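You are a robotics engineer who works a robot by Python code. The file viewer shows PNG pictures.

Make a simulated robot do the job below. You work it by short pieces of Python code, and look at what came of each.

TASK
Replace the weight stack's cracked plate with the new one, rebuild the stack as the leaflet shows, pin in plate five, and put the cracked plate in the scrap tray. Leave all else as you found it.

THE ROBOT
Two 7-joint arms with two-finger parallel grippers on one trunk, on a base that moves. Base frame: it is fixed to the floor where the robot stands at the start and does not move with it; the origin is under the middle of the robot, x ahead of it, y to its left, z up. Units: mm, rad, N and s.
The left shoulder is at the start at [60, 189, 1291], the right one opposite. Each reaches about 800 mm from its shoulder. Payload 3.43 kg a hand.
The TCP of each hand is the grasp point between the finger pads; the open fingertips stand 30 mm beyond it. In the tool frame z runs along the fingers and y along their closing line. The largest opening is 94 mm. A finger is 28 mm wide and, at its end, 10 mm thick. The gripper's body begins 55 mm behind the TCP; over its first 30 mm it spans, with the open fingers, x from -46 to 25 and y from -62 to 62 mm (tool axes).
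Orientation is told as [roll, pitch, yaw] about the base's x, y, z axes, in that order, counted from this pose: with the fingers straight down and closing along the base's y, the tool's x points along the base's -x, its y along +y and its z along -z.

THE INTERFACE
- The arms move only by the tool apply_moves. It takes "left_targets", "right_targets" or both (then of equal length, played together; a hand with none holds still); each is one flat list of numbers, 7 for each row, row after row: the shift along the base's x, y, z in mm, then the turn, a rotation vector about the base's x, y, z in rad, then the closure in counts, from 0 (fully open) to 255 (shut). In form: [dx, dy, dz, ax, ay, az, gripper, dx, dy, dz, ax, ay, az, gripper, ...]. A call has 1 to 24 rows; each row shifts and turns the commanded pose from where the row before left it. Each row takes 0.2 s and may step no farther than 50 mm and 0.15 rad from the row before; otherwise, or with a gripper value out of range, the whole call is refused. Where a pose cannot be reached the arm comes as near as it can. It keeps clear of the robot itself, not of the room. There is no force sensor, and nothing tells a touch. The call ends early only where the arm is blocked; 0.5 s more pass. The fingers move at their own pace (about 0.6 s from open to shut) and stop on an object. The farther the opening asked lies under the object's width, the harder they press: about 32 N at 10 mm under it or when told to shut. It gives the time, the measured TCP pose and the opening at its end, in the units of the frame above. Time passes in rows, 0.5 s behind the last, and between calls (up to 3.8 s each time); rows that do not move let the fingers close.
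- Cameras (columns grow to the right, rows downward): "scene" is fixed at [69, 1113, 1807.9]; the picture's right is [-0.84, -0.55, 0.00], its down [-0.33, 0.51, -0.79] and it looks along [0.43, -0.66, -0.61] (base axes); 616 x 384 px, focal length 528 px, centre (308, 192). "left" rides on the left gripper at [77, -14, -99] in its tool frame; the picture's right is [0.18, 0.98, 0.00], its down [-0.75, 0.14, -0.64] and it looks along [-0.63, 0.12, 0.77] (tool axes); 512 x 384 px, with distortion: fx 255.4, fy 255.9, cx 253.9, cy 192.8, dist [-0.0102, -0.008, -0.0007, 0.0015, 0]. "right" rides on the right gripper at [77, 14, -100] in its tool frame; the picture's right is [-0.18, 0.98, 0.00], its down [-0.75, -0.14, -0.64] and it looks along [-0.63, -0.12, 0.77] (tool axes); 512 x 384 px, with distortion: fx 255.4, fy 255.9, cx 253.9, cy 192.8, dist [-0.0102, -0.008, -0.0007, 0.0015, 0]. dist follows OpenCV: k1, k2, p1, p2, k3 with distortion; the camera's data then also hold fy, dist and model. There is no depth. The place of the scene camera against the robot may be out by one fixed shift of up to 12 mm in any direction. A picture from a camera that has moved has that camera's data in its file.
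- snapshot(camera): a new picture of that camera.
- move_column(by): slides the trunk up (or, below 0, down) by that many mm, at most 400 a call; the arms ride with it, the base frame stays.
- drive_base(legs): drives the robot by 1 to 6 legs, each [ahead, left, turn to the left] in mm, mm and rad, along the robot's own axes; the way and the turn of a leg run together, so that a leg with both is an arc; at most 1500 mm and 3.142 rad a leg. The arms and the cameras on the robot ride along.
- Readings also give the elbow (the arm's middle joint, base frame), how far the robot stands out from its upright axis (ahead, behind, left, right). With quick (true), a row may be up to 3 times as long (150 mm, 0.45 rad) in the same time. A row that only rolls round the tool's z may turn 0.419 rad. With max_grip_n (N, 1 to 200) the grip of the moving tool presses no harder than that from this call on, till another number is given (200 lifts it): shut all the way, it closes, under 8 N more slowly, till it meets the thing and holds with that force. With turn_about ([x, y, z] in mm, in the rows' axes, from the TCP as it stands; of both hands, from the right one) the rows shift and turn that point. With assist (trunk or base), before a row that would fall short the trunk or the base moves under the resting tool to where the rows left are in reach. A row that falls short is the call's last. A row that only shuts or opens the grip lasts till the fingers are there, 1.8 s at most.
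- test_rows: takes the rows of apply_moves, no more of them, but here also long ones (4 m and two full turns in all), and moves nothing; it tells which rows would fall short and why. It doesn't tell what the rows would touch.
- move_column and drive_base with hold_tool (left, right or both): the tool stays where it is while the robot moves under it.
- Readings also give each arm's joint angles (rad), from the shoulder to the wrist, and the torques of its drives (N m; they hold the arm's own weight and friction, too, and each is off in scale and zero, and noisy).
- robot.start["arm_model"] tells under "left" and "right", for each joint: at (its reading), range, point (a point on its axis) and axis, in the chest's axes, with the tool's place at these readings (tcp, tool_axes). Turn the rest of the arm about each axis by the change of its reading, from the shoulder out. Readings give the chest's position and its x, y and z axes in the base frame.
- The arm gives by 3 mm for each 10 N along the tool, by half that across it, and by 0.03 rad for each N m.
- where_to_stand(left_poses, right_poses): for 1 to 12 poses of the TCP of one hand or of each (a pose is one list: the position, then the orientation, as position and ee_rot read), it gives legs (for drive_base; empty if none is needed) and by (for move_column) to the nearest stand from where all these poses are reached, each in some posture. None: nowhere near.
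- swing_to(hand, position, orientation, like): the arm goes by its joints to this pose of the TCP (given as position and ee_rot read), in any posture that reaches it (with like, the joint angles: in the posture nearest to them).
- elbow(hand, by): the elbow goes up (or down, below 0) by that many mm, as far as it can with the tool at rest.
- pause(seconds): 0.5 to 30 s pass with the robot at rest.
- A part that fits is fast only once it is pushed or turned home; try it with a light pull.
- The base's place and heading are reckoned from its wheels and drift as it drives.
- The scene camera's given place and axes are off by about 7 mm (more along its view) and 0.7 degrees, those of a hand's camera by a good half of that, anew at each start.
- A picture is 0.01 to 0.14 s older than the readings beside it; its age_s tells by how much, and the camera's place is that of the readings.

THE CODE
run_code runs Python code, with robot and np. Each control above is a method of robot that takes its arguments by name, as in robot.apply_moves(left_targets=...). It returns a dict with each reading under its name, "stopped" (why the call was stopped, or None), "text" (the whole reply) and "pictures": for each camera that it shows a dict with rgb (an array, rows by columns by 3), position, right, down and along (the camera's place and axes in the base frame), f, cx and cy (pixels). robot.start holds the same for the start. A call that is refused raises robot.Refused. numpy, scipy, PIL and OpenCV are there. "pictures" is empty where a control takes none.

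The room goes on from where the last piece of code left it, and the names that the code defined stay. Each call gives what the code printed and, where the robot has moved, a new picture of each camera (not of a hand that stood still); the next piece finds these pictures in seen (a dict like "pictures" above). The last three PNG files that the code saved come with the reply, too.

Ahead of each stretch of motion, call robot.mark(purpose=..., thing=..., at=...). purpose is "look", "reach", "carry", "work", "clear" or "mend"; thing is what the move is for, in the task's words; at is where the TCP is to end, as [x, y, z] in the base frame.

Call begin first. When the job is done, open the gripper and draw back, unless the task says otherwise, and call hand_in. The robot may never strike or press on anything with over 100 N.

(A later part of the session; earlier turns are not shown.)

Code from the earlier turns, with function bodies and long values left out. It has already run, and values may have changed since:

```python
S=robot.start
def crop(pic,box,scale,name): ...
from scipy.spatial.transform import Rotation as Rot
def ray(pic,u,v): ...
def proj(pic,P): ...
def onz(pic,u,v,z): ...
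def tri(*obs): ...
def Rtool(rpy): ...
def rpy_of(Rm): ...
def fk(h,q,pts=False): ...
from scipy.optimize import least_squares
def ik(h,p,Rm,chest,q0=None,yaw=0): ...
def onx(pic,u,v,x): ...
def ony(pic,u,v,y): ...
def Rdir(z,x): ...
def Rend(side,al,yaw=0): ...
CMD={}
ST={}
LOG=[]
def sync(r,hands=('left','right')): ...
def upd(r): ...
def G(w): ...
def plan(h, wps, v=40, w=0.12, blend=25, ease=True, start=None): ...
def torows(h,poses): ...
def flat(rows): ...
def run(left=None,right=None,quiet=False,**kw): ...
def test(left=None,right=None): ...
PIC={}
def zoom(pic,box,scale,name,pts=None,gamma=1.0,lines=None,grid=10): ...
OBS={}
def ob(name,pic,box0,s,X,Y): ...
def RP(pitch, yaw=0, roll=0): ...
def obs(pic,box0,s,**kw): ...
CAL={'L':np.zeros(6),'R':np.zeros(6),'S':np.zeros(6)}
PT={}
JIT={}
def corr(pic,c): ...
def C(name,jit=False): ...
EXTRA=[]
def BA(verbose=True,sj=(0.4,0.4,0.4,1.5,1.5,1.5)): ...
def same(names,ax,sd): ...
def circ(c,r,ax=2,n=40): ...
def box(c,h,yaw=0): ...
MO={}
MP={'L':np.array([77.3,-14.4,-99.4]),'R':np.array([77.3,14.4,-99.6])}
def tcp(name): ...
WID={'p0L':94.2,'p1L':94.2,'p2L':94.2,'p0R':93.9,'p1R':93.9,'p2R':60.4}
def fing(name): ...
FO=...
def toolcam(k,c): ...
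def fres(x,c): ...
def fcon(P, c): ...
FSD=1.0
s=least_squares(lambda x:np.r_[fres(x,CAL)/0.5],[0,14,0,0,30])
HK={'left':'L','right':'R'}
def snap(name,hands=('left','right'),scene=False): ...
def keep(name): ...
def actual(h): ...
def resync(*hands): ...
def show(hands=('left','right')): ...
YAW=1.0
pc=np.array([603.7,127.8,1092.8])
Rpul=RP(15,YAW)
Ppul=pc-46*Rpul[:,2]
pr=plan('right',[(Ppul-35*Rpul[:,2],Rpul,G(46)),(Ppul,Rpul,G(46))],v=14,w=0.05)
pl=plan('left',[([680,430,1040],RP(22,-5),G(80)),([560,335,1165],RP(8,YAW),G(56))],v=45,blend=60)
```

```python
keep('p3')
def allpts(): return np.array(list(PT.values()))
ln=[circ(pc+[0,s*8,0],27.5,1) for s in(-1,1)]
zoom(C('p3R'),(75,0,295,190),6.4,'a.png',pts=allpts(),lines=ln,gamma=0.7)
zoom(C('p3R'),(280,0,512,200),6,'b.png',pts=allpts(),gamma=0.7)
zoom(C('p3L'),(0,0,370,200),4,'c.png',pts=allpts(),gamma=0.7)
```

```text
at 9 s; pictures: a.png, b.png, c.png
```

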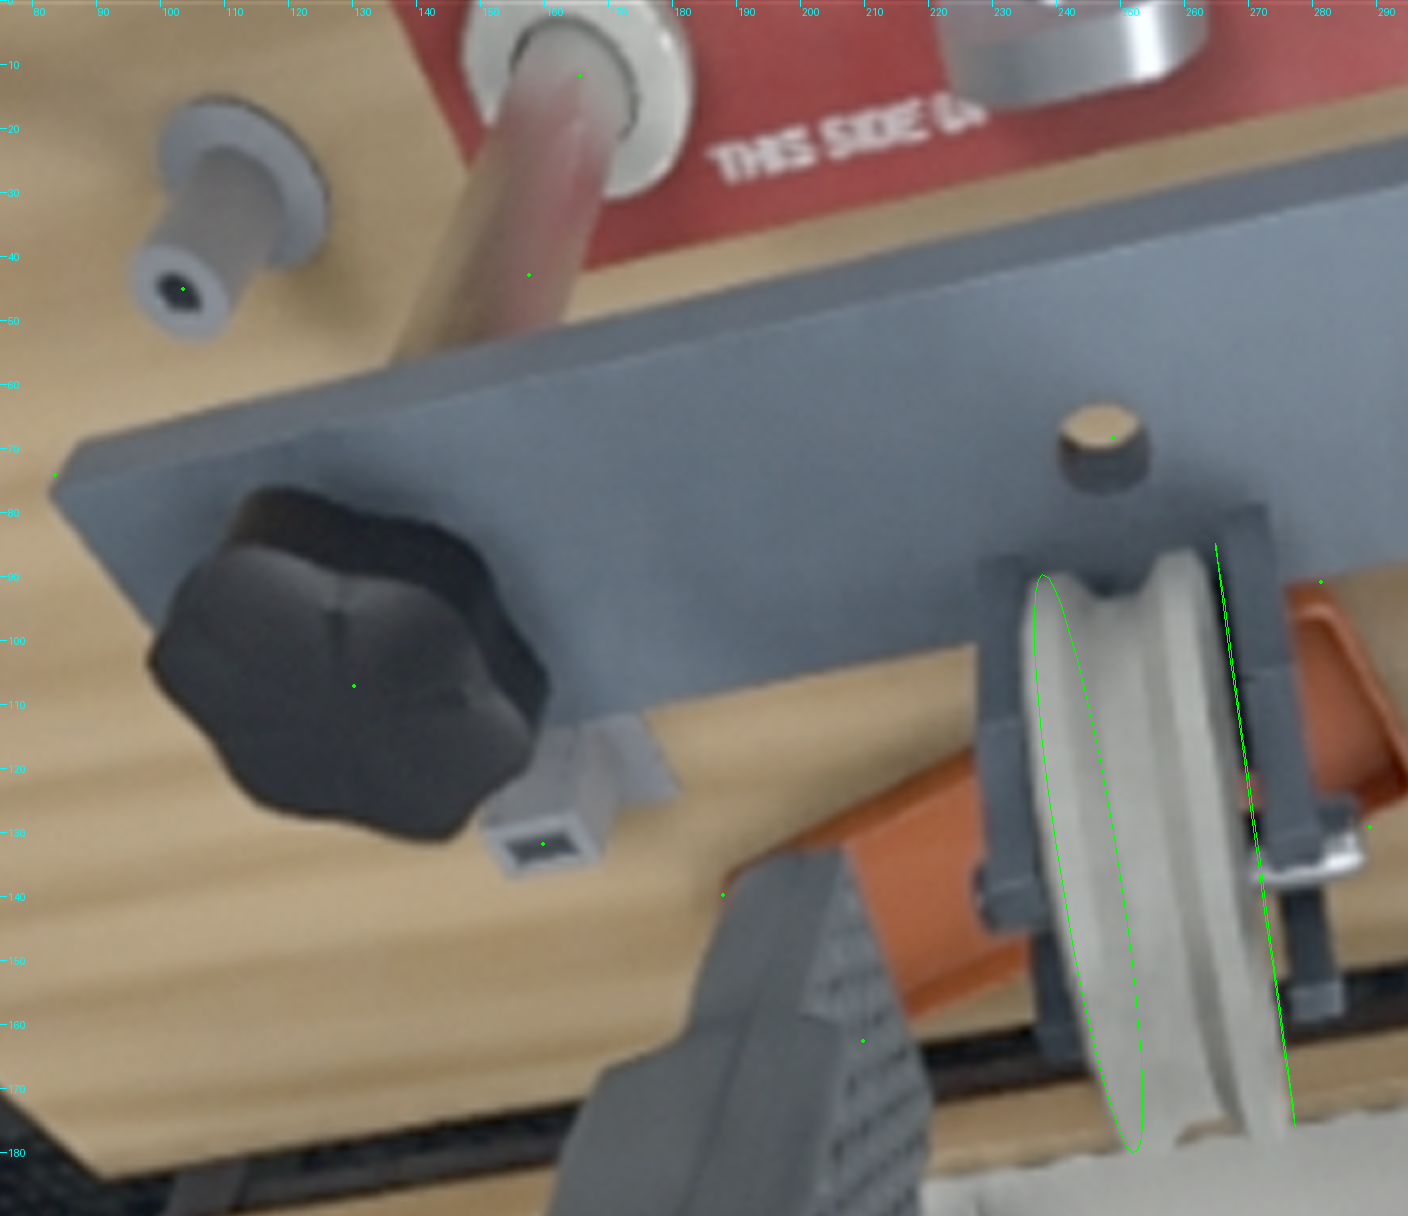

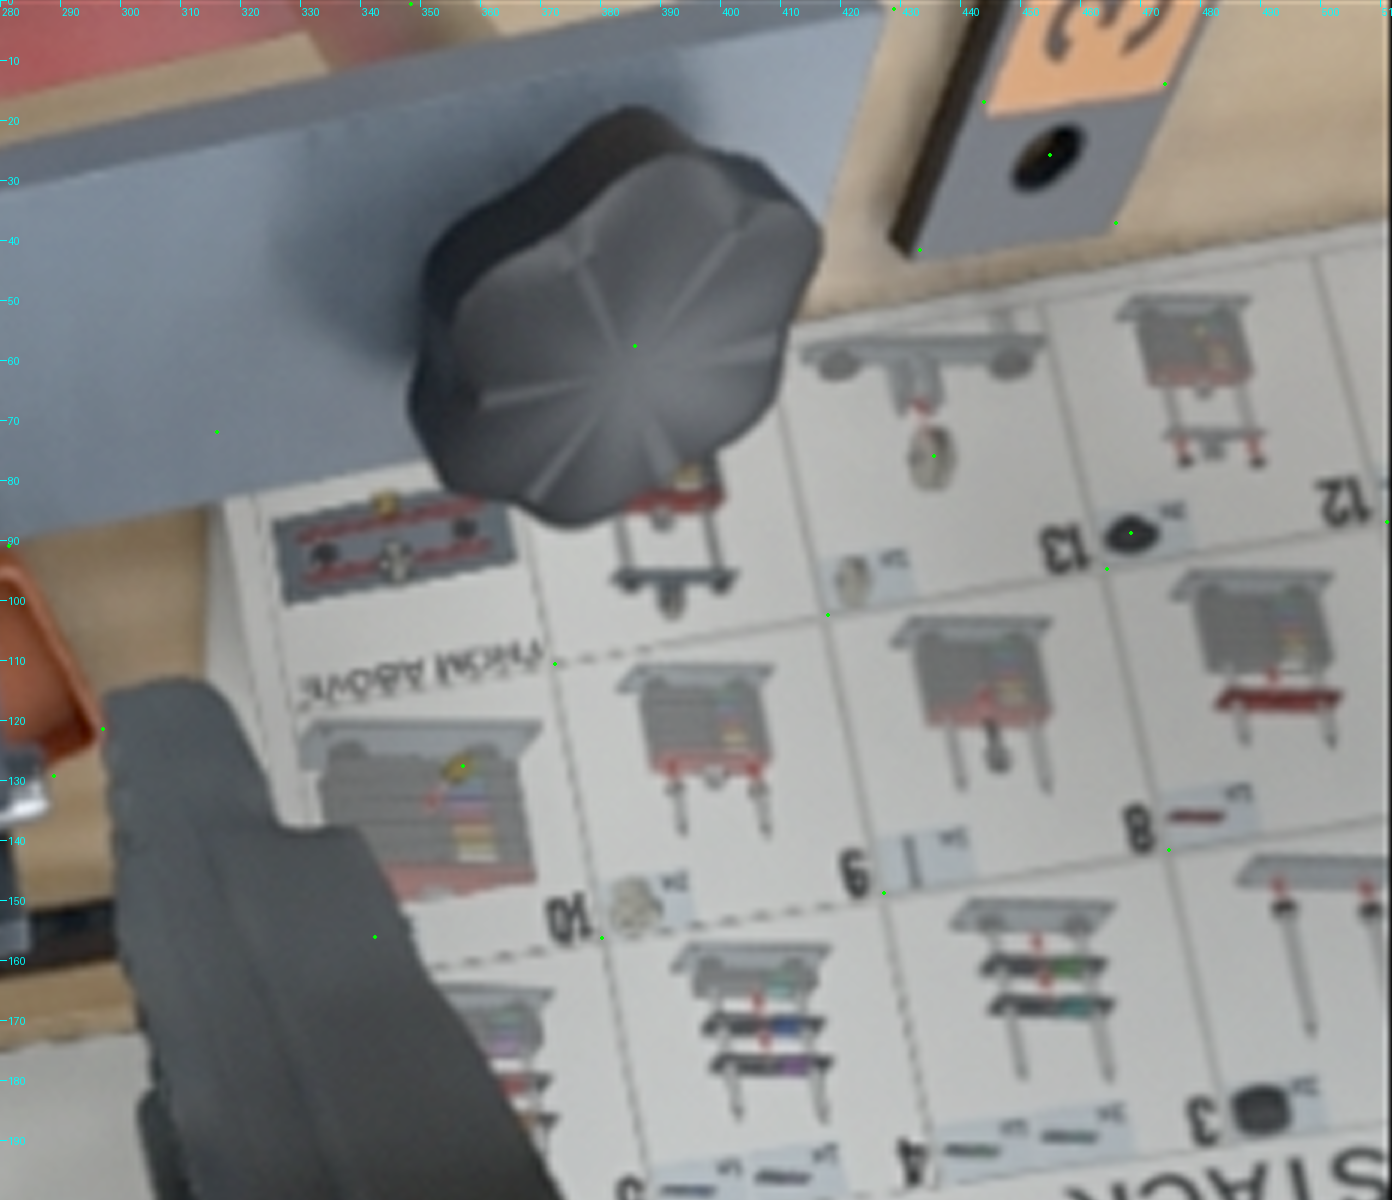

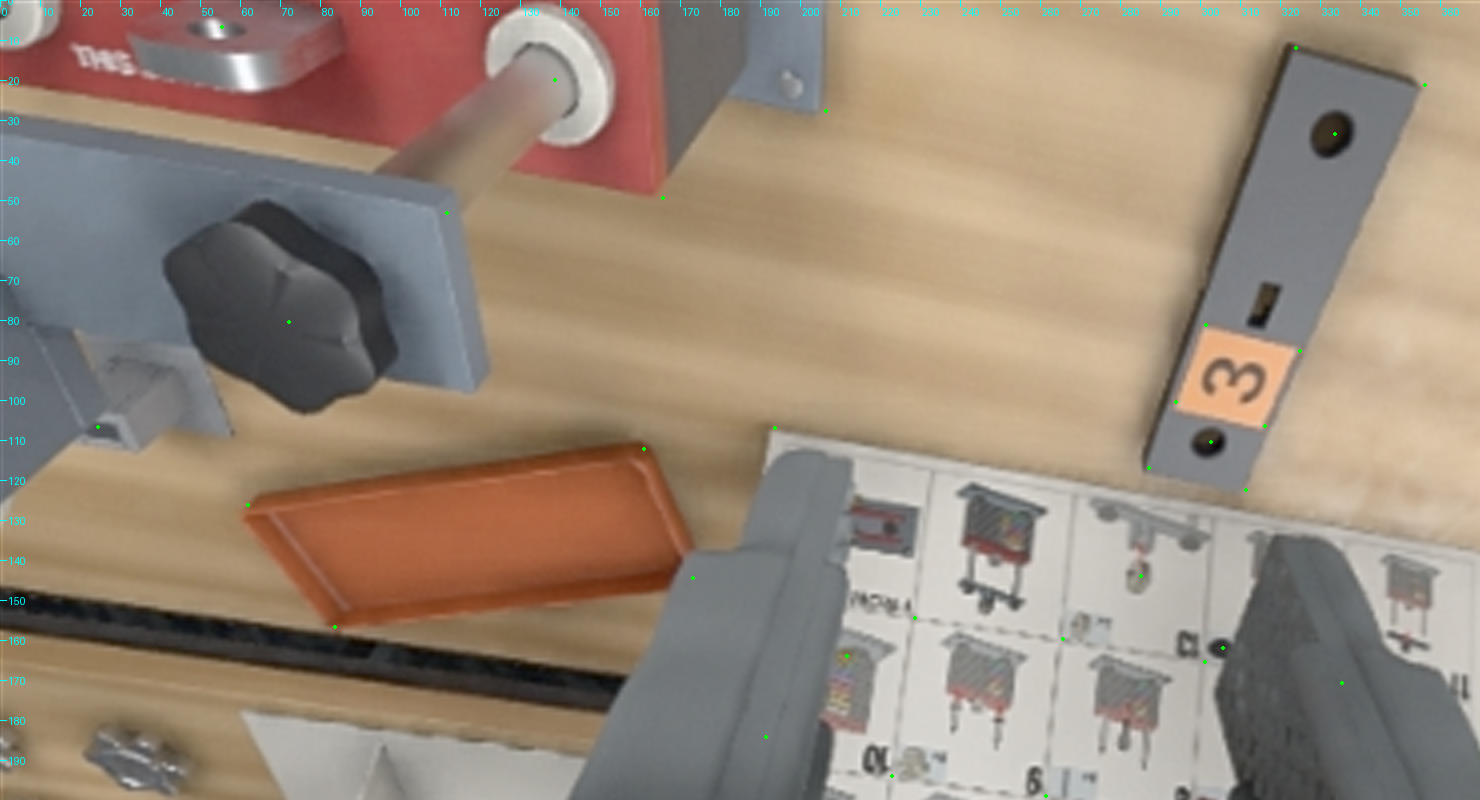

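```python
obs('p3R',(75,0),6.4,tubeTop=(178,293),barFR=(48,491),barHole=(1104,451),sock=(541,847),bushR=(574,81),knobR=(346,700),hornFL=(1296,850),hornBL=(1318,1000),hornFR=(1013,905),hornBR=(1060,1040),forkFL=(1267,505))
obs('p3R',(280,0),6,knobL=(628,368),nHf=(1048,157),nl4=(985,116),nl3=(1164,90),nc4=(914,261),nc3=(1110,233),g24=(553,664),g23=(826,618),g22=(1104,570),g14=(599,938),g13=(880,894),g12=(1167,849),p13=(932,458),kic=(1130,535),p10=(459,767))
obs('p3L',(0,0),4,barFL=(448,208),bushL=(548,75),redBL=(660,195),baseBL=(820,113),sock=(102,431),knobL=(276,322),nHn=(1332,134),nHf=(1207,442),nl1=(1203,326),nl2=(1298,349),nl3=(1263,426),nl4=(1174,404),nc1=(1290,46),nc2=(1421,86),nc3=(1243,489),nc4=(1148,470),g24=(912,619),g23=(1058,639),p13=(1138,577),lBR=(771,429),trNR=(243,508),trFR=(333,629),trNL=(645,443),stemHole=(217,27))
obs('p1L',(0,5),6,hornFL=(354,858),hornBL=(392,945))
obs('p0S',(320,120),16,hornFL=(402,268),hornBL=(287,236))
obs('p2R',(125,0),5.6,hornFL=(800,455),hornBL=(818,555),hornFR=(622,505),hornBR=(662,588))
BA(['base','red','bush','knob','axle','bar','nH','horn','tube','sock'])
p,Rm=tcp('p3R')
for n in('hornFL','hornFR','hornBL','hornBR'): print(n,Rm.T@(PT[n]-p))
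```

```text
L [-4.5   2.62  2.   -5.49  2.1   1.1 ] +- [0.6  0.87 1.   1.96 1.78 1.61]
R [-1.45  2.72  3.31 -0.48  3.4   4.16] +- [0.57 0.85 1.04 1.87 1.67 1.51]
S [ 0.87 11.23  5.35 -8.23 -1.7   3.64] +- [3.62 3.76 2.94 2.73 2.63 1.58]
p0S rms 0.42  [('nl4', array([-1.3, -0.1]))]
p1L rms 0.35 [-0.11  0.03  0.15 -1.01 -0.4  -0.38] [('redFL', array([-1.4,  0.7]))]
p1R rms 0.33 [ 0.01  0.02 -0.2   1.23  0.51 -1.26] [('barFR', array([-0. ,  1.5]))]
p2L rms 0.16 [-0.14 -0.03  0.02  0.16 -0.31 -0.22] []
p2R rms 0.39 [-0.39  0.57  0.1  -0.62 -0.31  0.78] [('trNR', array([-0.2,  1.5]))]
p3L rms 0.27 [ 0.18  0.23  0.08 -0.16  1.01  0.75] []
p3R rms 0.26 [ 0.34 -0.79 -0.1  -0.06  0.39  0.11] []
baseFR [531.6   1.4 751.4] [1.5 1.3 2.1]
baseFL [527.1 249.6 751.7] [1.4 1.  2. ]
baseBL [624.9 252.1 751.3] [1.5 1.  2.1]
redFR [552.1  27.  921. ] [1.3 1.  1.5]
redFL [548.7 227.  920.9] [1.3 0.9 1.5]
redBR [609.   27.7 921.3] [1.4 1.  1.5]
bushR [579.8  51.6 931.8] [1.2 0.8 1.5]
bushL [576.7 201.7 931.6] [1.2 0.7 1.5]
tubeTop [642.2 -96.6 803.5] [1.8 2.  3.4]
knobL [ 577.5  202.2 1078.7] [1.  0.6 1. ]
axleL [ 604.   146.4 1092.9] [1.3 0.7 1.3]
barHole [ 579.   126.9 1060.8] [1.1 0.6 1.2]
knobR [ 579.5   52.3 1078.1] [1.1 0.7 1.1]
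barFR [ 563.    27.1 1060.8] [1.1 0.8 1.2]
barFL [ 560.4  227.2 1059.9] [1.1 0.7 1.2]
sock [823.  -93.9 796. ] [2.4 2.  2.9]
nHn [587.2 468.6 755.7] [1.4 1.1 1.7]
nHf [736.8 465.6 755.8] [1.5 1.  1.6]
redBL [605.8 227.5 921.2] [1.3 0.8 1.6]
hornFL [ 594.   139.7 1103.4] [1.2 0.6 1.2]
hornBL [ 614.1  140.3 1102.7] [1.3 0.6 1.2]
hornFR [ 615.   109.6 1082.2] [10.4  2.2 11.3]
hornBR [ 605.9  116.1 1110.8] [7.5 1.4 7. ]
hornFL [ 6.25 14.14 33.36]
hornFR [ -7.98 -16.31  59.23]
hornBL [-13.02  14.35  39.35]
hornBR [-6.81 -9.73 29.26]
at 9 s; pictures: none, as the robot has not moved
```

```python
for k in('hornFR','hornBR'): OBS.pop(k);PT.pop(k)
def hold(h,g,n=1): 
    c=CMD[h];return [(c[0].copy(),c[1],g)]*n
def after(poses): return list(poses[-1])
resync('right')
REC={}
pg=CMD['right'][0]+[0.3,1.5,0]
pr=[(pg,Rpul,G(30)),(pg,Rpul,255),(pg,Rpul,255)]
robot.mark(purpose='reach',thing='pulley',at=list(pg))
r=run(right=pr);snap('pulG',('right',));REC['pul']=tcp('pulGR')
robot.mark(purpose='carry',thing='pulley',at=list(pg+[0,0,52]))
r=run(right=plan('right',[(pg+[0,0,52],)],v=14))
```

```text
resync right [-0.3 -2.   0. ] [-3. -3. -0.]
right p [ 590.3  127.8 1137. ] err [-1.5  0.7 -0.2] rd err [-1.2  0.6  0.5] mrad [4. 1. 2.] w 15.1
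   q [-0.585, 0.452, 0.253, 1.791, -0.323, 0.442, 0.846] tau [0.36, -14.39, -9.73, -5.3, -0.02, -0.47, 0.0]
stopped None t 9.4 chest [153.6, 99.5, 1290.1] [150.8, 100.4, 0.002]
right p [ 592.1  127.7 1188.2] err [ 0.3  0.5 -1. ] rd err [-1.1  0.4 -0.9] mrad [1. 2. 1.] w 15.1
   q [-0.585, 0.375, 0.19, 1.787, -0.251, 0.579, 0.764] tau [0.33, -13.37, -9.47, -6.07, -0.04, -0.37, -0.01]
stopped None t 11.0 chest [153.6, 99.5, 1290.1] [150.8, 100.4, 0.002]
at 11 s; pictures: scene, right
```

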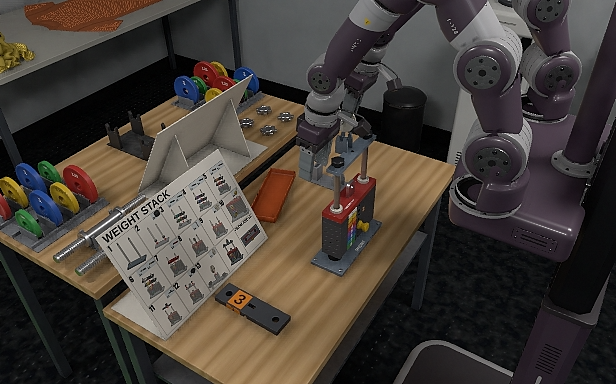

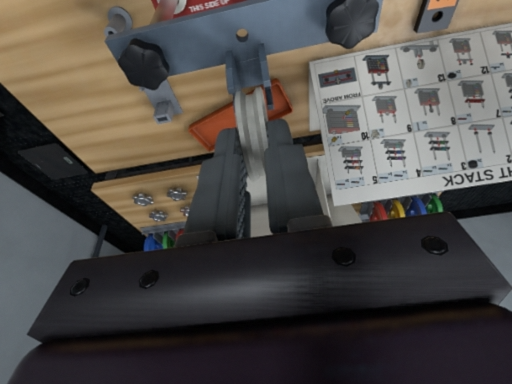

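```python
keep('p4')
print([onz(C('p1R',1),200+X/6,10+Y/6,785).round(0) for X,Y in((126,812),(182,806),(131,855),(190,850))])
print([onz(C('p1R',1),200+X/6,10+Y/6,744).round(0) for X,Y in((82,748),(208,722),(277,978))])
fk0=np.mean([onz(C('p1R',1),200+X/6,10+Y/6,785) for X,Y in((126,812),(182,806),(131,855),(190,850))],0)
Rk=RP(0,YAW);Pk=np.array([577.5,202.2,1094.5])
resync('left')
pr=plan('right',[([630,-70,1175],),([fk0[0]-14,fk0[1],895],RP(15,0))],v=42,blend=70)
pl=plan('left',[([575,215,1140],Rk,G(56)),(Pk+[0,0,25],),(Pk,)],v=22,blend=25)
pl=[tuple(CMD['left'])]*2+pl
test(left=pl,right=pr)
robot.mark(purpose='carry',thing='pulley',at=list(pr[-1][0]))
r=run(left=pl,right=pr)
```

```text
[array([ 728., -103.,  785.]), array([730., -79., 785.]), array([ 749., -107.,  785.]), array([751., -81., 785.])]
[array([ 715., -124.,  744.]), array([713., -66., 744.]), array([853., -64., 744.])]
resync left [-0.5  1.7 -0.5] [ 2.  3. -3.]
every row is in reach
left p [ 575.5  202.6 1092.8] err [-2.   0.4 -1.7] rd err [ 0.9  0.6 -0.4] mrad [-1. -2.  5.] w 55.6
   q [-0.232, 0.543, 0.183, 1.92, 0.0, 0.492, 0.255] tau [0.16, -13.53, -7.87, -3.07, 0.0, 0.0, 0.0]
right p [725.7 -90.8 895.4] err [0.4 1.6 0.4] rd err [-0.   2.   1.9] mrad [-1.  1.  1.] w 15.0
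   q [0.0, 1.206, 0.286, 1.197, -0.009, 0.187, 0.007] tau [0.38, -19.57, -10.1, -4.29, 0.11, -0.55, -0.08]
stopped None t 14.8 chest [156.1, 98.8, 1290.0] [150.8, 100.4, 0.002]
at 15 s; pictures: scene, right, left
```

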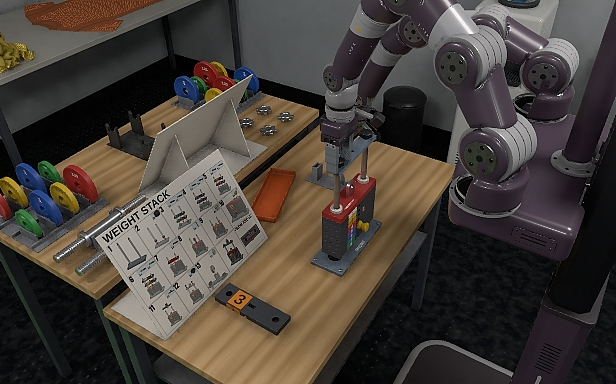

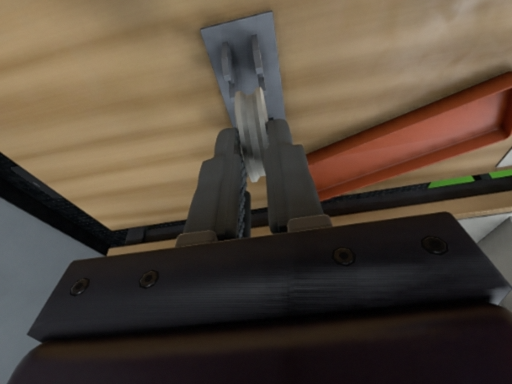

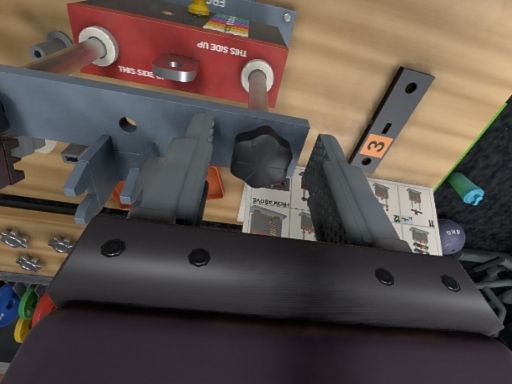

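```python
RAWPIC={};CM={}
def fuse(name,r,cmd=None):
    k=name[-1];h={'L':'left','R':'right'}[k]
    RAWPIC[name]=PIC[name];p,Rm=tcp(name)
    ps=[p,np.array(r[h+'_position'])];Rs=[Rm,Rtool(r[h+'_ee_rot'])];w=[1,1]
    if cmd is not None: ps.append(cmd[0]);Rs.append(cmd[1]);w.append(0.7)
    p=np.average(ps,0,w);Rm=Rot.from_matrix(Rs).mean(w).as_matrix()
    q=dict(PIC[name]);q['position']=p+Rm@MP[k];q['right'],q['down'],q['along']=(Rm@MO[k]).T;PIC[name]=q
def reg(name,h,pic):
    n=name+HK[h];PIC[n]=pic;WID[n]=ST[h+'_grip_width'];CM[n]=[CMD[h][0].copy(),CMD[h][1].copy(),CMD[h][2]];fuse(n,ST)
def snap(name,hands=('left','right'),scene=False):
    for h in hands: reg(name,h,robot.snapshot(camera=h)['pictures'][h])
    if scene: PIC[name+'S']=robot.snapshot(camera='scene')['pictures']['scene']
def keep(name):
    for k,v in seen.items():
        if k=='scene': PIC[name+'S']=v
        else: reg(name,k,v)
def show(hands=('left','right')):
    for h in hands:
        p,Rm=actual(h)
        print(h,'cmd',CMD[h][0].round(1),'err',(p-CMD[h][0]).round(1),'mrad',(1000*Rot.from_matrix(Rm@CMD[h][1].T).as_rotvec()).round(0),'w',ST[h+'_grip_width'])
        print('   q',ST[h+'_joint angles'],'tau',ST[h+'_joint torques'])
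    print('stopped',ST['stopped'],'t',ST['clock'],'chest',ST['chest position'])
p1r={'left_position':[492.3,338.6,1243.5],'left_ee_rot':[-0.001,0.003,0],'right_position':[496.3,25.5,1268.7],'right_ee_rot':[-0.001,0.004,0]}
for k in'LR': fuse('p1'+k,p1r);fuse('p2'+k,LOG[0]);fuse('p3'+k,LOG[1])
fuse('p4R',LOG[3]);fuse('pulGR',LOG[2])
keep('p5')
zoom(C('p5R'),(180,0,320,130),9,'a.png',gamma=0.6)
zoom(C('p5L'),(20,0,340,200),4.5,'b.png',pts=allpts(),gamma=0.7)
zoom(C('p4R'),(95,0,305,140),6.5,'c.png',pts=allpts(),gamma=0.7)
```

```text
at 15 s; pictures: a.png, b.png, c.png
```

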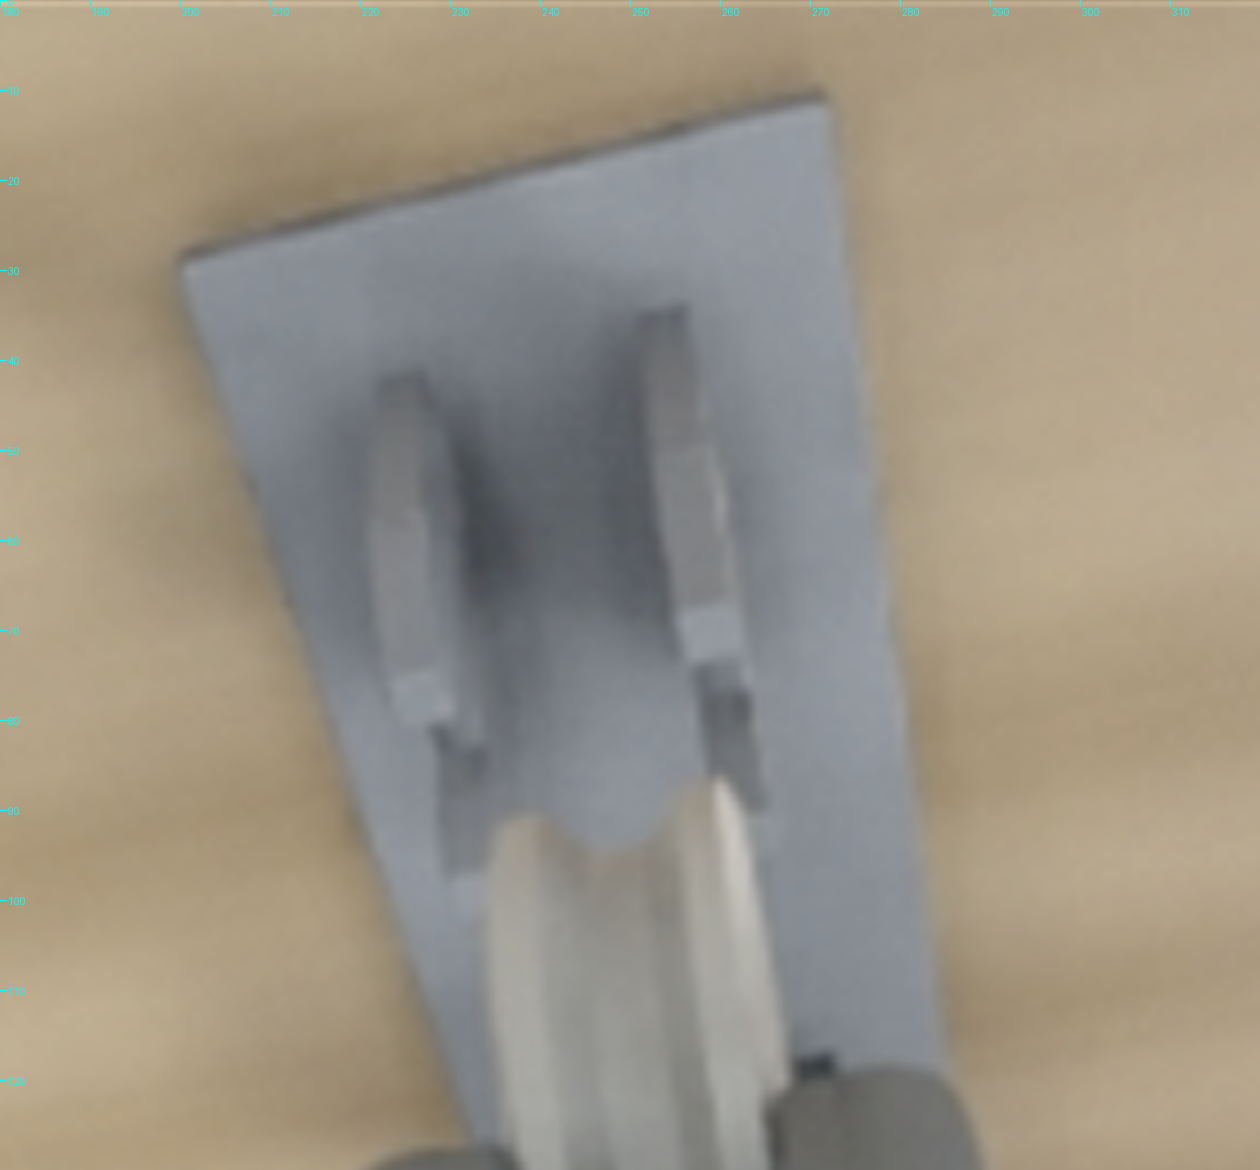

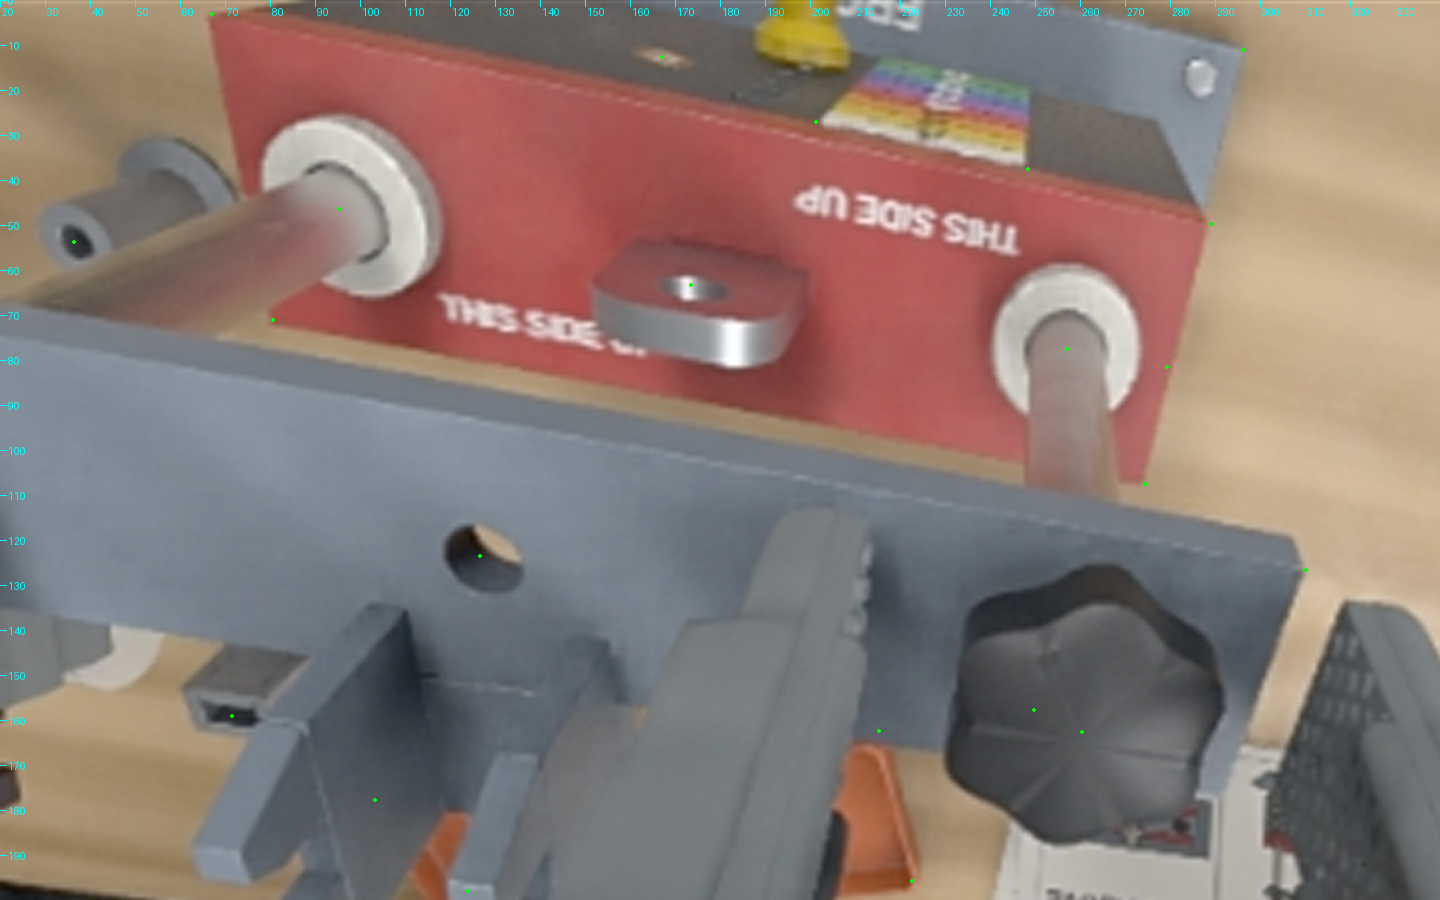

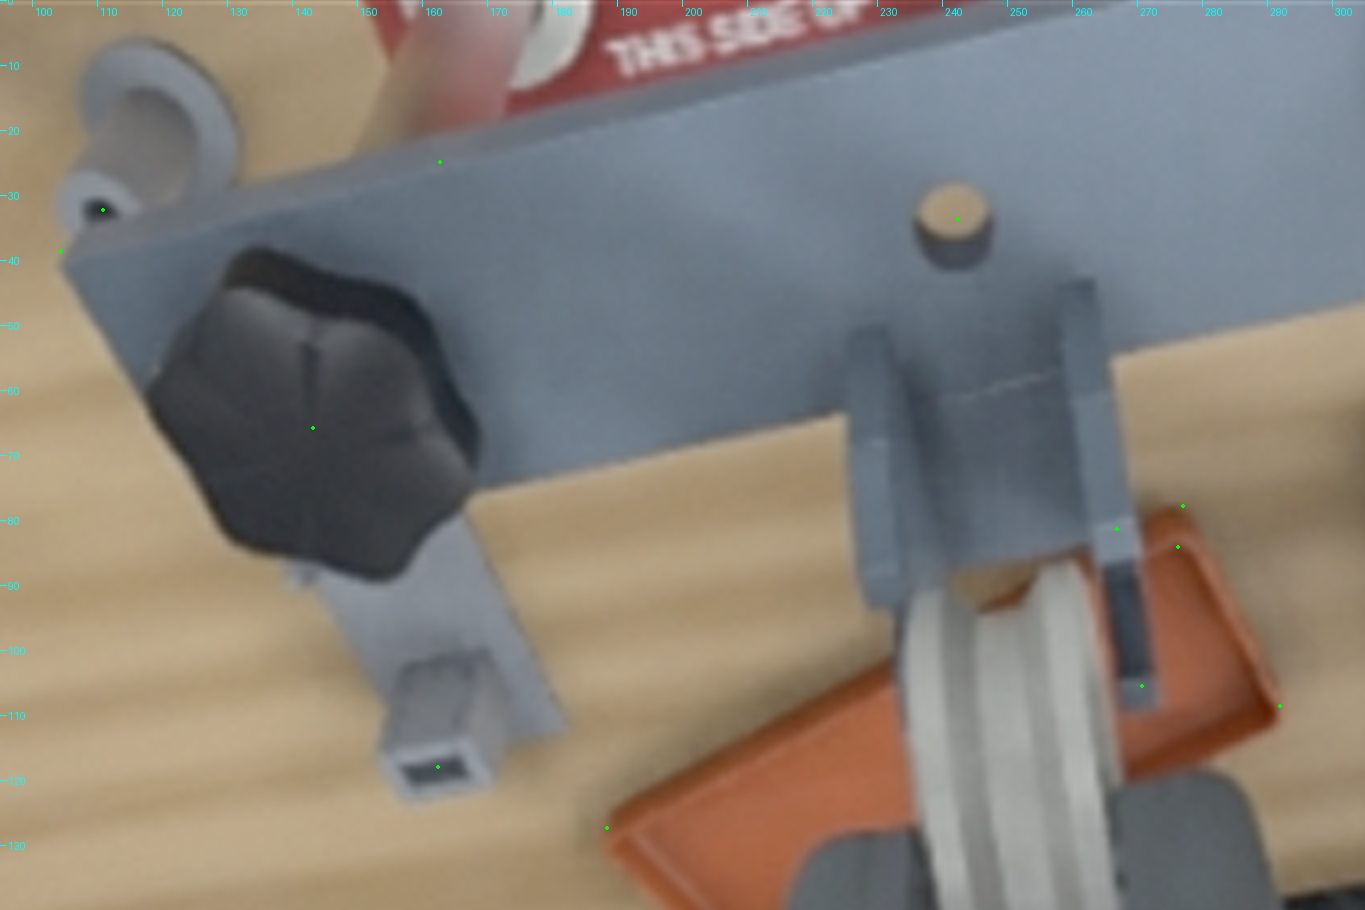

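```python
obs('p5R',(180,0),9,stNR=(180,263),stNL=(829,100),sfL0=(663,312),sfR0=(400,375),shFL=(712,635),shFR=(424,700))
obs('p1R',(200,10),6,stNR=(82,748),stNL=(208,722),stFL=(277,978),shFL=(180,808),shFR=(127,815))
obs('p2R',(90,0),5,stNR=(160,140),stNL=(295,100))
obs('p3R',(75,0),6.4,stFL=(680,795))
obs('p3L',(0,0),4,stFL=(233,434))
obs('p4R',(95,0),6.5,stFL=(571,731),sock=(434,771),tubeTop=(100,212),barHole=(954,225),barFR=(59,265),knobR=(310,437),hornFL=(1117,540),hornBL=(1138,693),hornFR=(882,585),forkFL=(1093,281),forkFR=(848,331))
obs('p3R',(75,0),6.4,forkFR=(980,560))
obs('p5L',(20,0),4.5,tubeTop=(77,243),bushR=(341,212),bushL=(1067,350),redFR=(212,22),redFL=(1207,224),redBL=(1143,485),redBR=(275,324),baseFL=(1242,50),barFL=(1302,570),barHole=(484,558),sock=(231,716),knobL=(1080,740),hornFL=(471,893),hornFR=(220,864),forkFL=(610,641),stemHole=(694,289),crack=(662,58),lab1R=(820,122),lab1L=(1027,165))
SJ=(0.7,0.7,0.7,1.5,1.5,1.5)
BA(['base','red','bush','knob','axle','bar','horn','tube','sock','st','sh','fork'],SJ)
c=C('p5R',1)
for n,X,Y in(('sfL0',663,312),('sfR0',400,375)): print(n,onz(c,180+X/9,Y/9,PT['stNR'][2]))
print(tcp('p5R')[0],CMD['right'][0],tcp('pulGR')[0],tcp('p5L')[0],CMD['left'][0])
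```

```text
L [-4.23  2.2   1.22 -6.55  0.34  1.61] +- [0.59 0.87 1.04 1.83 1.69 1.51]
R [-1.29  2.58  2.78  0.06  1.99  4.17] +- [0.57 0.85 1.08 1.8  1.59 1.49]
S [ 0.29 11.65  4.78 -7.76 -0.97  4.4 ] +- [3.61 3.7  3.15 2.66 2.58 1.72]
p0S rms 0.41  [('nl4', array([-1.4, -0. ]))]
p1L rms 0.37 [-0.09 -0.01  0.51 -0.15  0.15 -0.57] [('redFL', array([-1.8,  0.6]))]
p1R rms 0.46 [-0.23  0.33 -0.64  0.39  0.19 -1.67] [('barFR', array([-0.2,  1.6])), ('shFR', array([-0.1,  1.9]))]
p2L rms 0.16 [-0.46 -0.22  0.33  0.24 -0.25 -0.21] []
p2R rms 0.39 [-0.13  0.67 -0.06 -0.31  0.07  0.81] [('trNR', array([-0.2,  1.8]))]
p3L rms 0.28 [ 0.27  0.39 -0.13 -0.33  0.54  0.52] []
p3R rms 0.23 [ 0.05 -0.27  0.54 -0.34 -0.24 -0.06] []
p4R rms 0.25 [ 0.08 -0.43 -0.24  0.18  0.12  0.41] []
p5L rms 0.24 [-0.09 -0.2  -0.35 -0.4  -0.49  0.53] []
p5R rms 0.15 [ 0.54 -0.47 -0.    0.39  0.54  0.3 ] []
baseFR [531.3   0.4 750.8] [1.4 1.2 2. ]
baseFL [527.  249.  751.1] [1.3 0.9 2. ]
baseBL [625.  251.5 750.8] [1.5 1.  2.1]
redFR [552.3  25.9 920.7] [1.2 0.9 1.5]
redFL [548.4 226.  920.6] [1.1 0.8 1.5]
redBR [609.   26.9 920.9] [1.2 1.  1.5]
bushR [579.5  51.  931.6] [1.1 0.8 1.5]
bushL [576.4 201.3 931.4] [1.1 0.7 1.5]
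tubeTop [642.  -98.3 801.9] [1.6 1.8 3. ]
stemHole [574.2 126.2 951.3] [1.1 0.8 1.6]
knobL [ 577.3  201.9 1078.9] [1.  0.6 1.1]
axleL [ 603.7  146.  1093.2] [1.3 0.7 1.4]
barHole [ 578.6  126.5 1060.7] [1.1 0.6 1.2]
knobR [ 579.1   51.8 1078.3] [1.1 0.7 1.2]
barFR [ 562.8   26.2 1060.6] [1.1 0.8 1.2]
barFL [ 560.1  226.8 1059.7] [1.  0.6 1.2]
sock [823.  -95.7 795.6] [2.3 1.8 2.9]
redBL [605.8 227.  920.8] [1.2 0.7 1.5]
hornFL [ 593.6  139.4 1103.7] [1.2 0.6 1.2]
hornBL [ 613.7  139.9 1103. ] [1.2 0.6 1.2]
forkFL [ 587.8  141.4 1059.9] [1.3 0.6 1.6]
stNR [ 710.  -123.8  750.7] [2.4 1.6 5.1]
stNL [709.6 -66.4 748.6] [1.8 0.9 3.4]
shFL [734.7 -82.8 782.6] [5.1 1.  8.7]
shFR [ 743.4 -110.6  768.1] [10.1  3.3 17.8]
stFL [850.2 -64.8 746.1] [2.8 1.9 3.7]
hornFR [ 594.   114.6 1104.2] [1.3 0.7 1.3]
forkFR [ 587.6  111.9 1060.6] [2.1 0.8 3.6]
sfL0 [722.32 -83.18 750.67]
sfR0 [ 722.72 -107.57  750.67]
[725.5  -90.59 896.17] [725.32 -92.41 895.  ] [ 590.45  127.77 1137.41] [ 576.96  202.7  1093.45] [ 577.5  202.2 1094.5]
at 15 s; pictures: none, as the robot has not moved
```

```python
for z in(745,747): print([onz(c,180+X/9,Y/9,z).round(1) for X,Y in((663,312),(400,375))])
for z in(783,789): print([onz(c,180+X/9,Y/9,z).round(1) for X,Y in((712,635),(424,700))])
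for k in('shFL','shFR'): OBS.pop(k);PT.pop(k)
Pst=np.array([727.2,-96.6,821.5]);Rst=RP(15,0.5)
pl=hold('left',G(20))+hold('left',255,3)+[(Pk+[0,0,3],Rk,255),(Pk+[0,0,6],Rk,255)]
pr=plan('right',[(Pst+[0,0,40],Rst)],v=10)
robot.mark(purpose='work',thing='left knob',at=list(Pk+[0,0,6]))
r=run(left=pl,right=pr)
```

```text
[array([724.7, -83.3, 745. ]), array([ 725.1, -108.3,  745. ])]
[array([723.9, -83.3, 747. ]), array([ 724.3, -108.1,  747. ])]
[array([734.7, -82.8, 783. ]), array([ 735.2, -108.3,  783. ])]
[array([731.3, -82.6, 789. ]), array([ 731.8, -107.3,  789. ])]
left cmd [ 577.5  202.2 1100.5] err [-0.9 -0.2 -6.1] mrad [-2.  2.  6.] w 31.8
   q [-0.232, 0.538, 0.185, 1.925, 0.003, 0.492, 0.251] tau [1.73, -17.77, -11.36, -4.68, -0.45, 0.76, 0.05]
right cmd [727.2 -96.6 861.5] err [-0.7 -0.5 -0.6] mrad [-1.  4.  1.] w 15.0
   q [0.016, 1.319, 0.274, 1.107, 0.03, 0.18, -0.054] tau [0.14, -19.77, -9.83, -4.09, 0.03, -0.47, 0.04]
stopped None t 16.9 chest [156.3, 98.6, 1290.8]
at 17 s; pictures: scene, right, left
```

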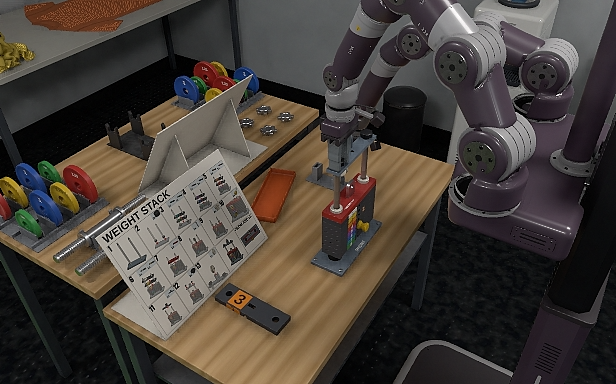

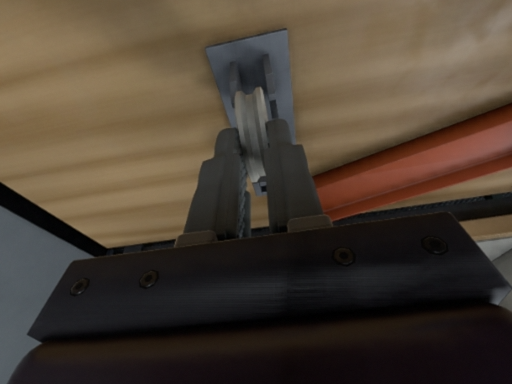

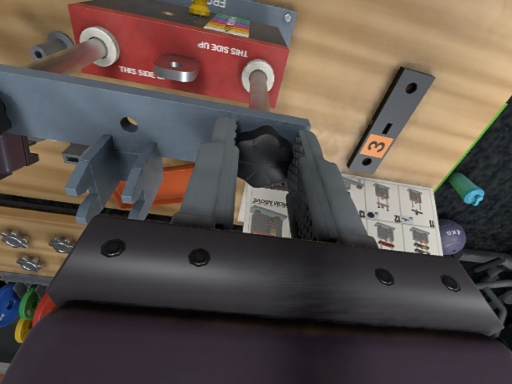

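```python
keep('p6')
p,Rm=tcp('p6R')
pcT=Rpul.T@(np.array([603.7,127.0,1093.2])-[590.6,127.6,1137.3]);print(pcT)
pw=p+Rm@pcT
ln=[circ(np.array([pw[0],pw[1]+s*8,778.]),27.5,1) for s in(-1,1)]
zoom(C('p6R'),(190,20,320,140),9,'a.png',gamma=0.55,lines=ln)
c=C('p6R')
zoom(C('p6R'),(190,20,320,140),9,'b.png',gamma=0.55)
print(pw)
```

```text
[-1.23 -0.83 45.98]
[739.39 -97.83 816.75]
at 17 s; pictures: a.png, b.png
```

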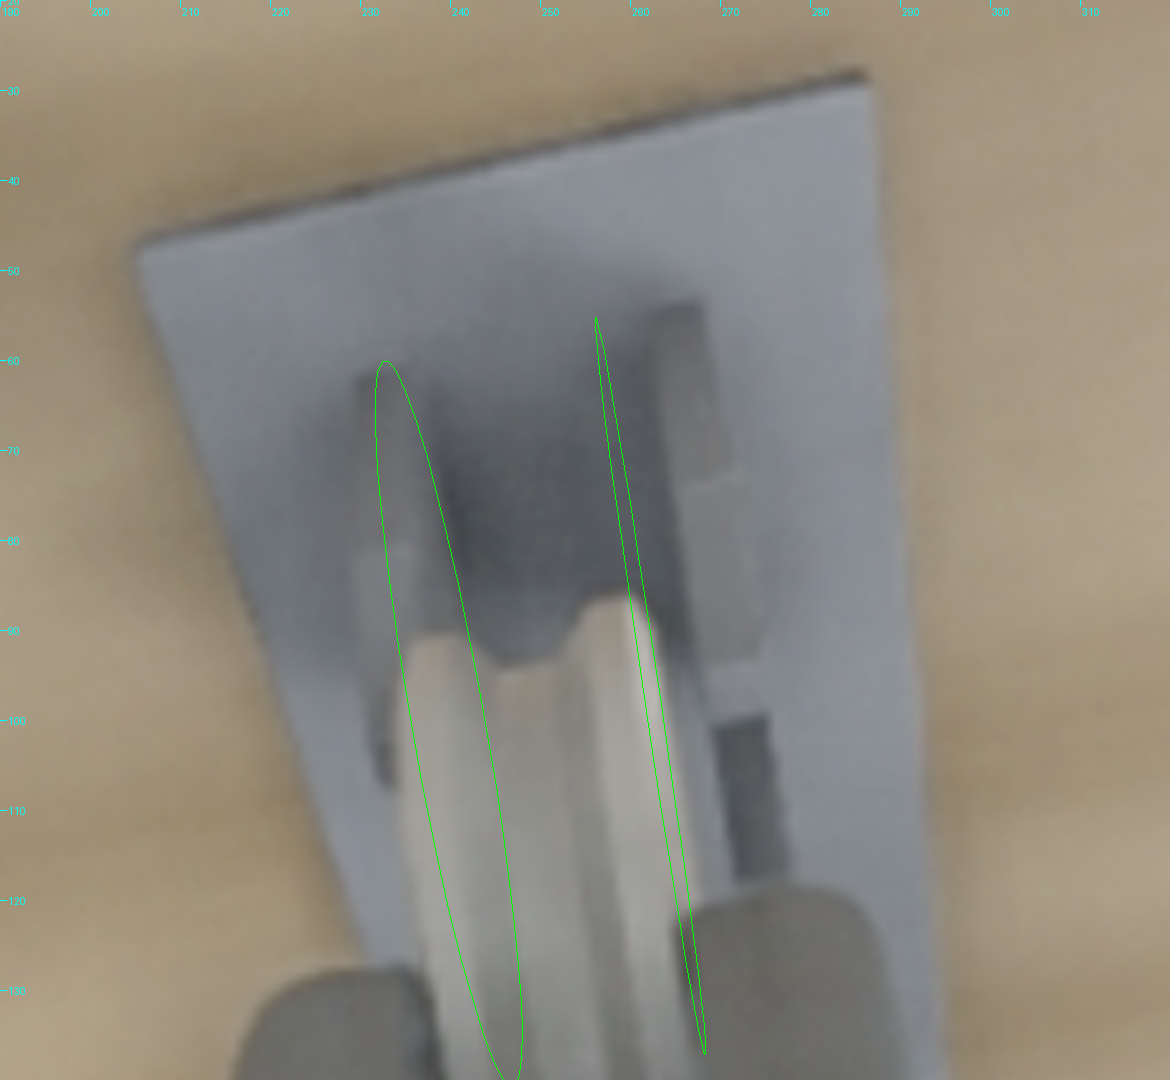

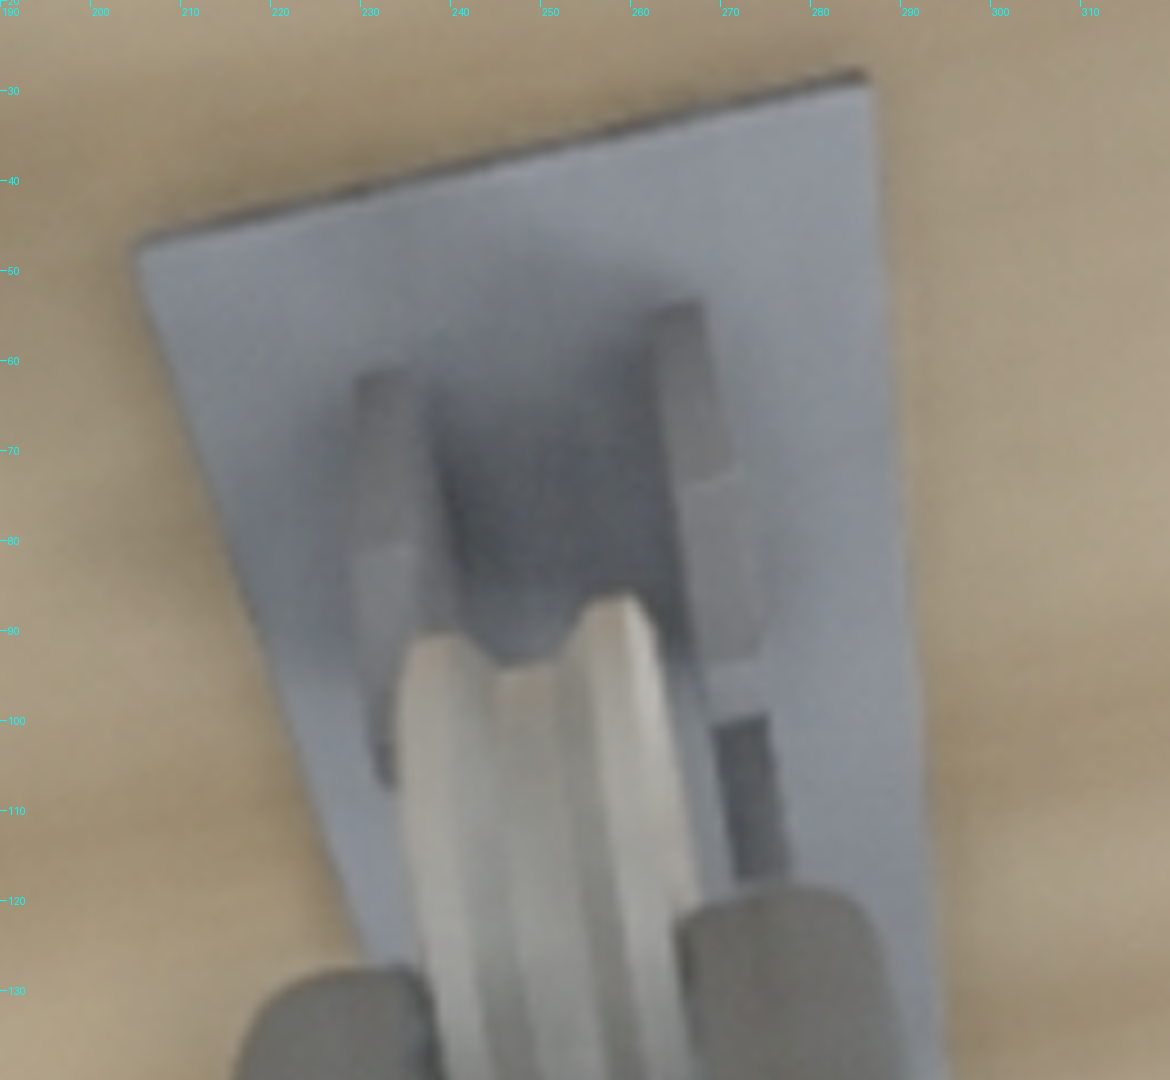

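```python
obs('p6R',(190,20),9,stNR=(134,250),stNL=(870,82),sfL0=(679,303),sfR0=(385,372),shFL=(737,690))
obs('p5R',(180,0),9,shFL=(712,635))
EXTRA.append(same(['stNR','stNL','stFL','sfL0','sfR0'],2,0.5))
BA(['st','sh','sf'],SJ)
c=C('p6R');a=onz(c,190+679/9,20+303/9,PT['sfL0'][2]);b=onz(c,190+385/9,20+372/9,PT['sfL0'][2]);print(a,b,(a+b)/2)
h=onz(c,190+737/9,20+690/9,PT['sfL0'][2]+43.3);print(h)
pw=p+Rm@np.array([-1.23,0.2,45.98]);print(pw)
d=np.array([((a+b)[0]/2+16+h[0]+10)/2,(a+b)[1]/2,PT['sfL0'][2]+32.5])-pw;print(d)
```

```text
L [-4.32  2.33  1.16 -5.85  0.82  2.27] +- [0.59 0.87 1.04 1.78 1.68 1.48]
R [-1.35  2.73  2.87  1.    2.2   4.82] +- [0.56 0.85 1.07 1.72 1.53 1.46]
S [-0.23 10.59  4.88 -8.63 -0.49  4.25] +- [3.58 3.67 3.08 2.62 2.54 1.72]
p0S rms 0.41  [('nl4', array([-1.3, -0.1]))]
p1L rms 0.37 [-0.09  0.07  0.49 -0.21  0.16 -0.59] [('redFL', array([-1.7,  0.6]))]
p1R rms 0.36 [-0.18  0.29 -0.52  0.78  0.2  -1.4 ] [('barFR', array([-0.2,  1.7]))]
p2L rms 0.16 [-0.42 -0.26  0.21  0.31 -0.24 -0.22] []
p2R rms 0.38 [-0.14  0.55 -0.02 -0.41  0.16  0.83] [('trNR', array([-0.2,  1.7]))]
p3L rms 0.28 [ 0.29  0.43 -0.13 -0.32  0.53  0.62] []
p3R rms 0.24 [ 0.11 -0.38  0.47 -0.26 -0.23 -0.04] []
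p4R rms 0.25 [ 0.1  -0.52 -0.26  0.28  0.14  0.45] []
p5L rms 0.24 [-0.01 -0.27 -0.36 -0.33 -0.34  0.62] []
p5R rms 0.15 [ 0.26  0.07  0.04 -0.04  0.33  0.19] []
p6R rms 0.15 [ 0.05 -0.11  0.03  0.03  0.01 -0.08] []
stemHole [574.  126.4 951.3] [1.1 0.8 1.6]
stNR [ 712.1 -125.4  745.8] [1.5 1.  2.5]
stNL [711.  -66.7 745.9] [1.5 0.8 2.5]
sfL0 [724.8 -83.5 745.9] [1.6 0.8 2.5]
sfR0 [ 725.4 -108.4  745.9] [1.6 0.9 2.5]
stFL [849.6 -64.4 745.9] [2.1 1.3 2.5]
shFL [732.7 -83.2 787.6] [3.3 0.8 5.1]
[724.78 -83.39 745.85] [ 725.56 -108.3   745.85] [725.17 -95.84 745.85]
[731.83 -83.4  789.15]
[739.38 -96.8  816.76]
[  2.11   0.96 -38.41]
at 17 s; pictures: none, as the robot has not moved
```

```python
P1=CMD['right'][0]+[2.0,1.0,0];Pst=P1+[0,0,-38.4]
pr=[(P1+[0,0,-2],Rst,255)]+plan('right',[(Pst,)],v=10,start=[P1+[0,0,-2],Rst,255])
def Rz(a): return Rot.from_euler('z',a).as_matrix()
pl=[(Pk+[0,0,1.5],Rk,255)]+[(Pk+[0,0,1.5],Rz(a)@Rk,255) for a in(0.05,0.13,0.22,0.3)]
robot.mark(purpose='carry',thing='pulley',at=list(Pst))
r=run(left=pl,right=pr)
```

```text
left cmd [ 577.5  202.2 1096. ] err [-0.1 -2.1 -1.2] mrad [-3.  1. -1.] w 31.8
   q [-0.232, 0.541, 0.188, 1.915, 0.005, 0.497, 0.543] tau [2.33, -15.38, -9.96, -4.38, -0.6, 0.08, 0.06]
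right cmd [729.2 -95.6 823.1] err [ 0.3  0.2 -0.4] mrad [-1.  0.  2.] w 15.0
   q [0.01, 1.47, 0.241, 0.974, 0.023, 0.194, -0.042] tau [-0.37, -17.58, -8.85, -3.35, 0.14, 0.16, -0.05]
stopped None t 18.5 chest [154.8, 97.9, 1290.8]
at 19 s; pictures: scene, right, left
```

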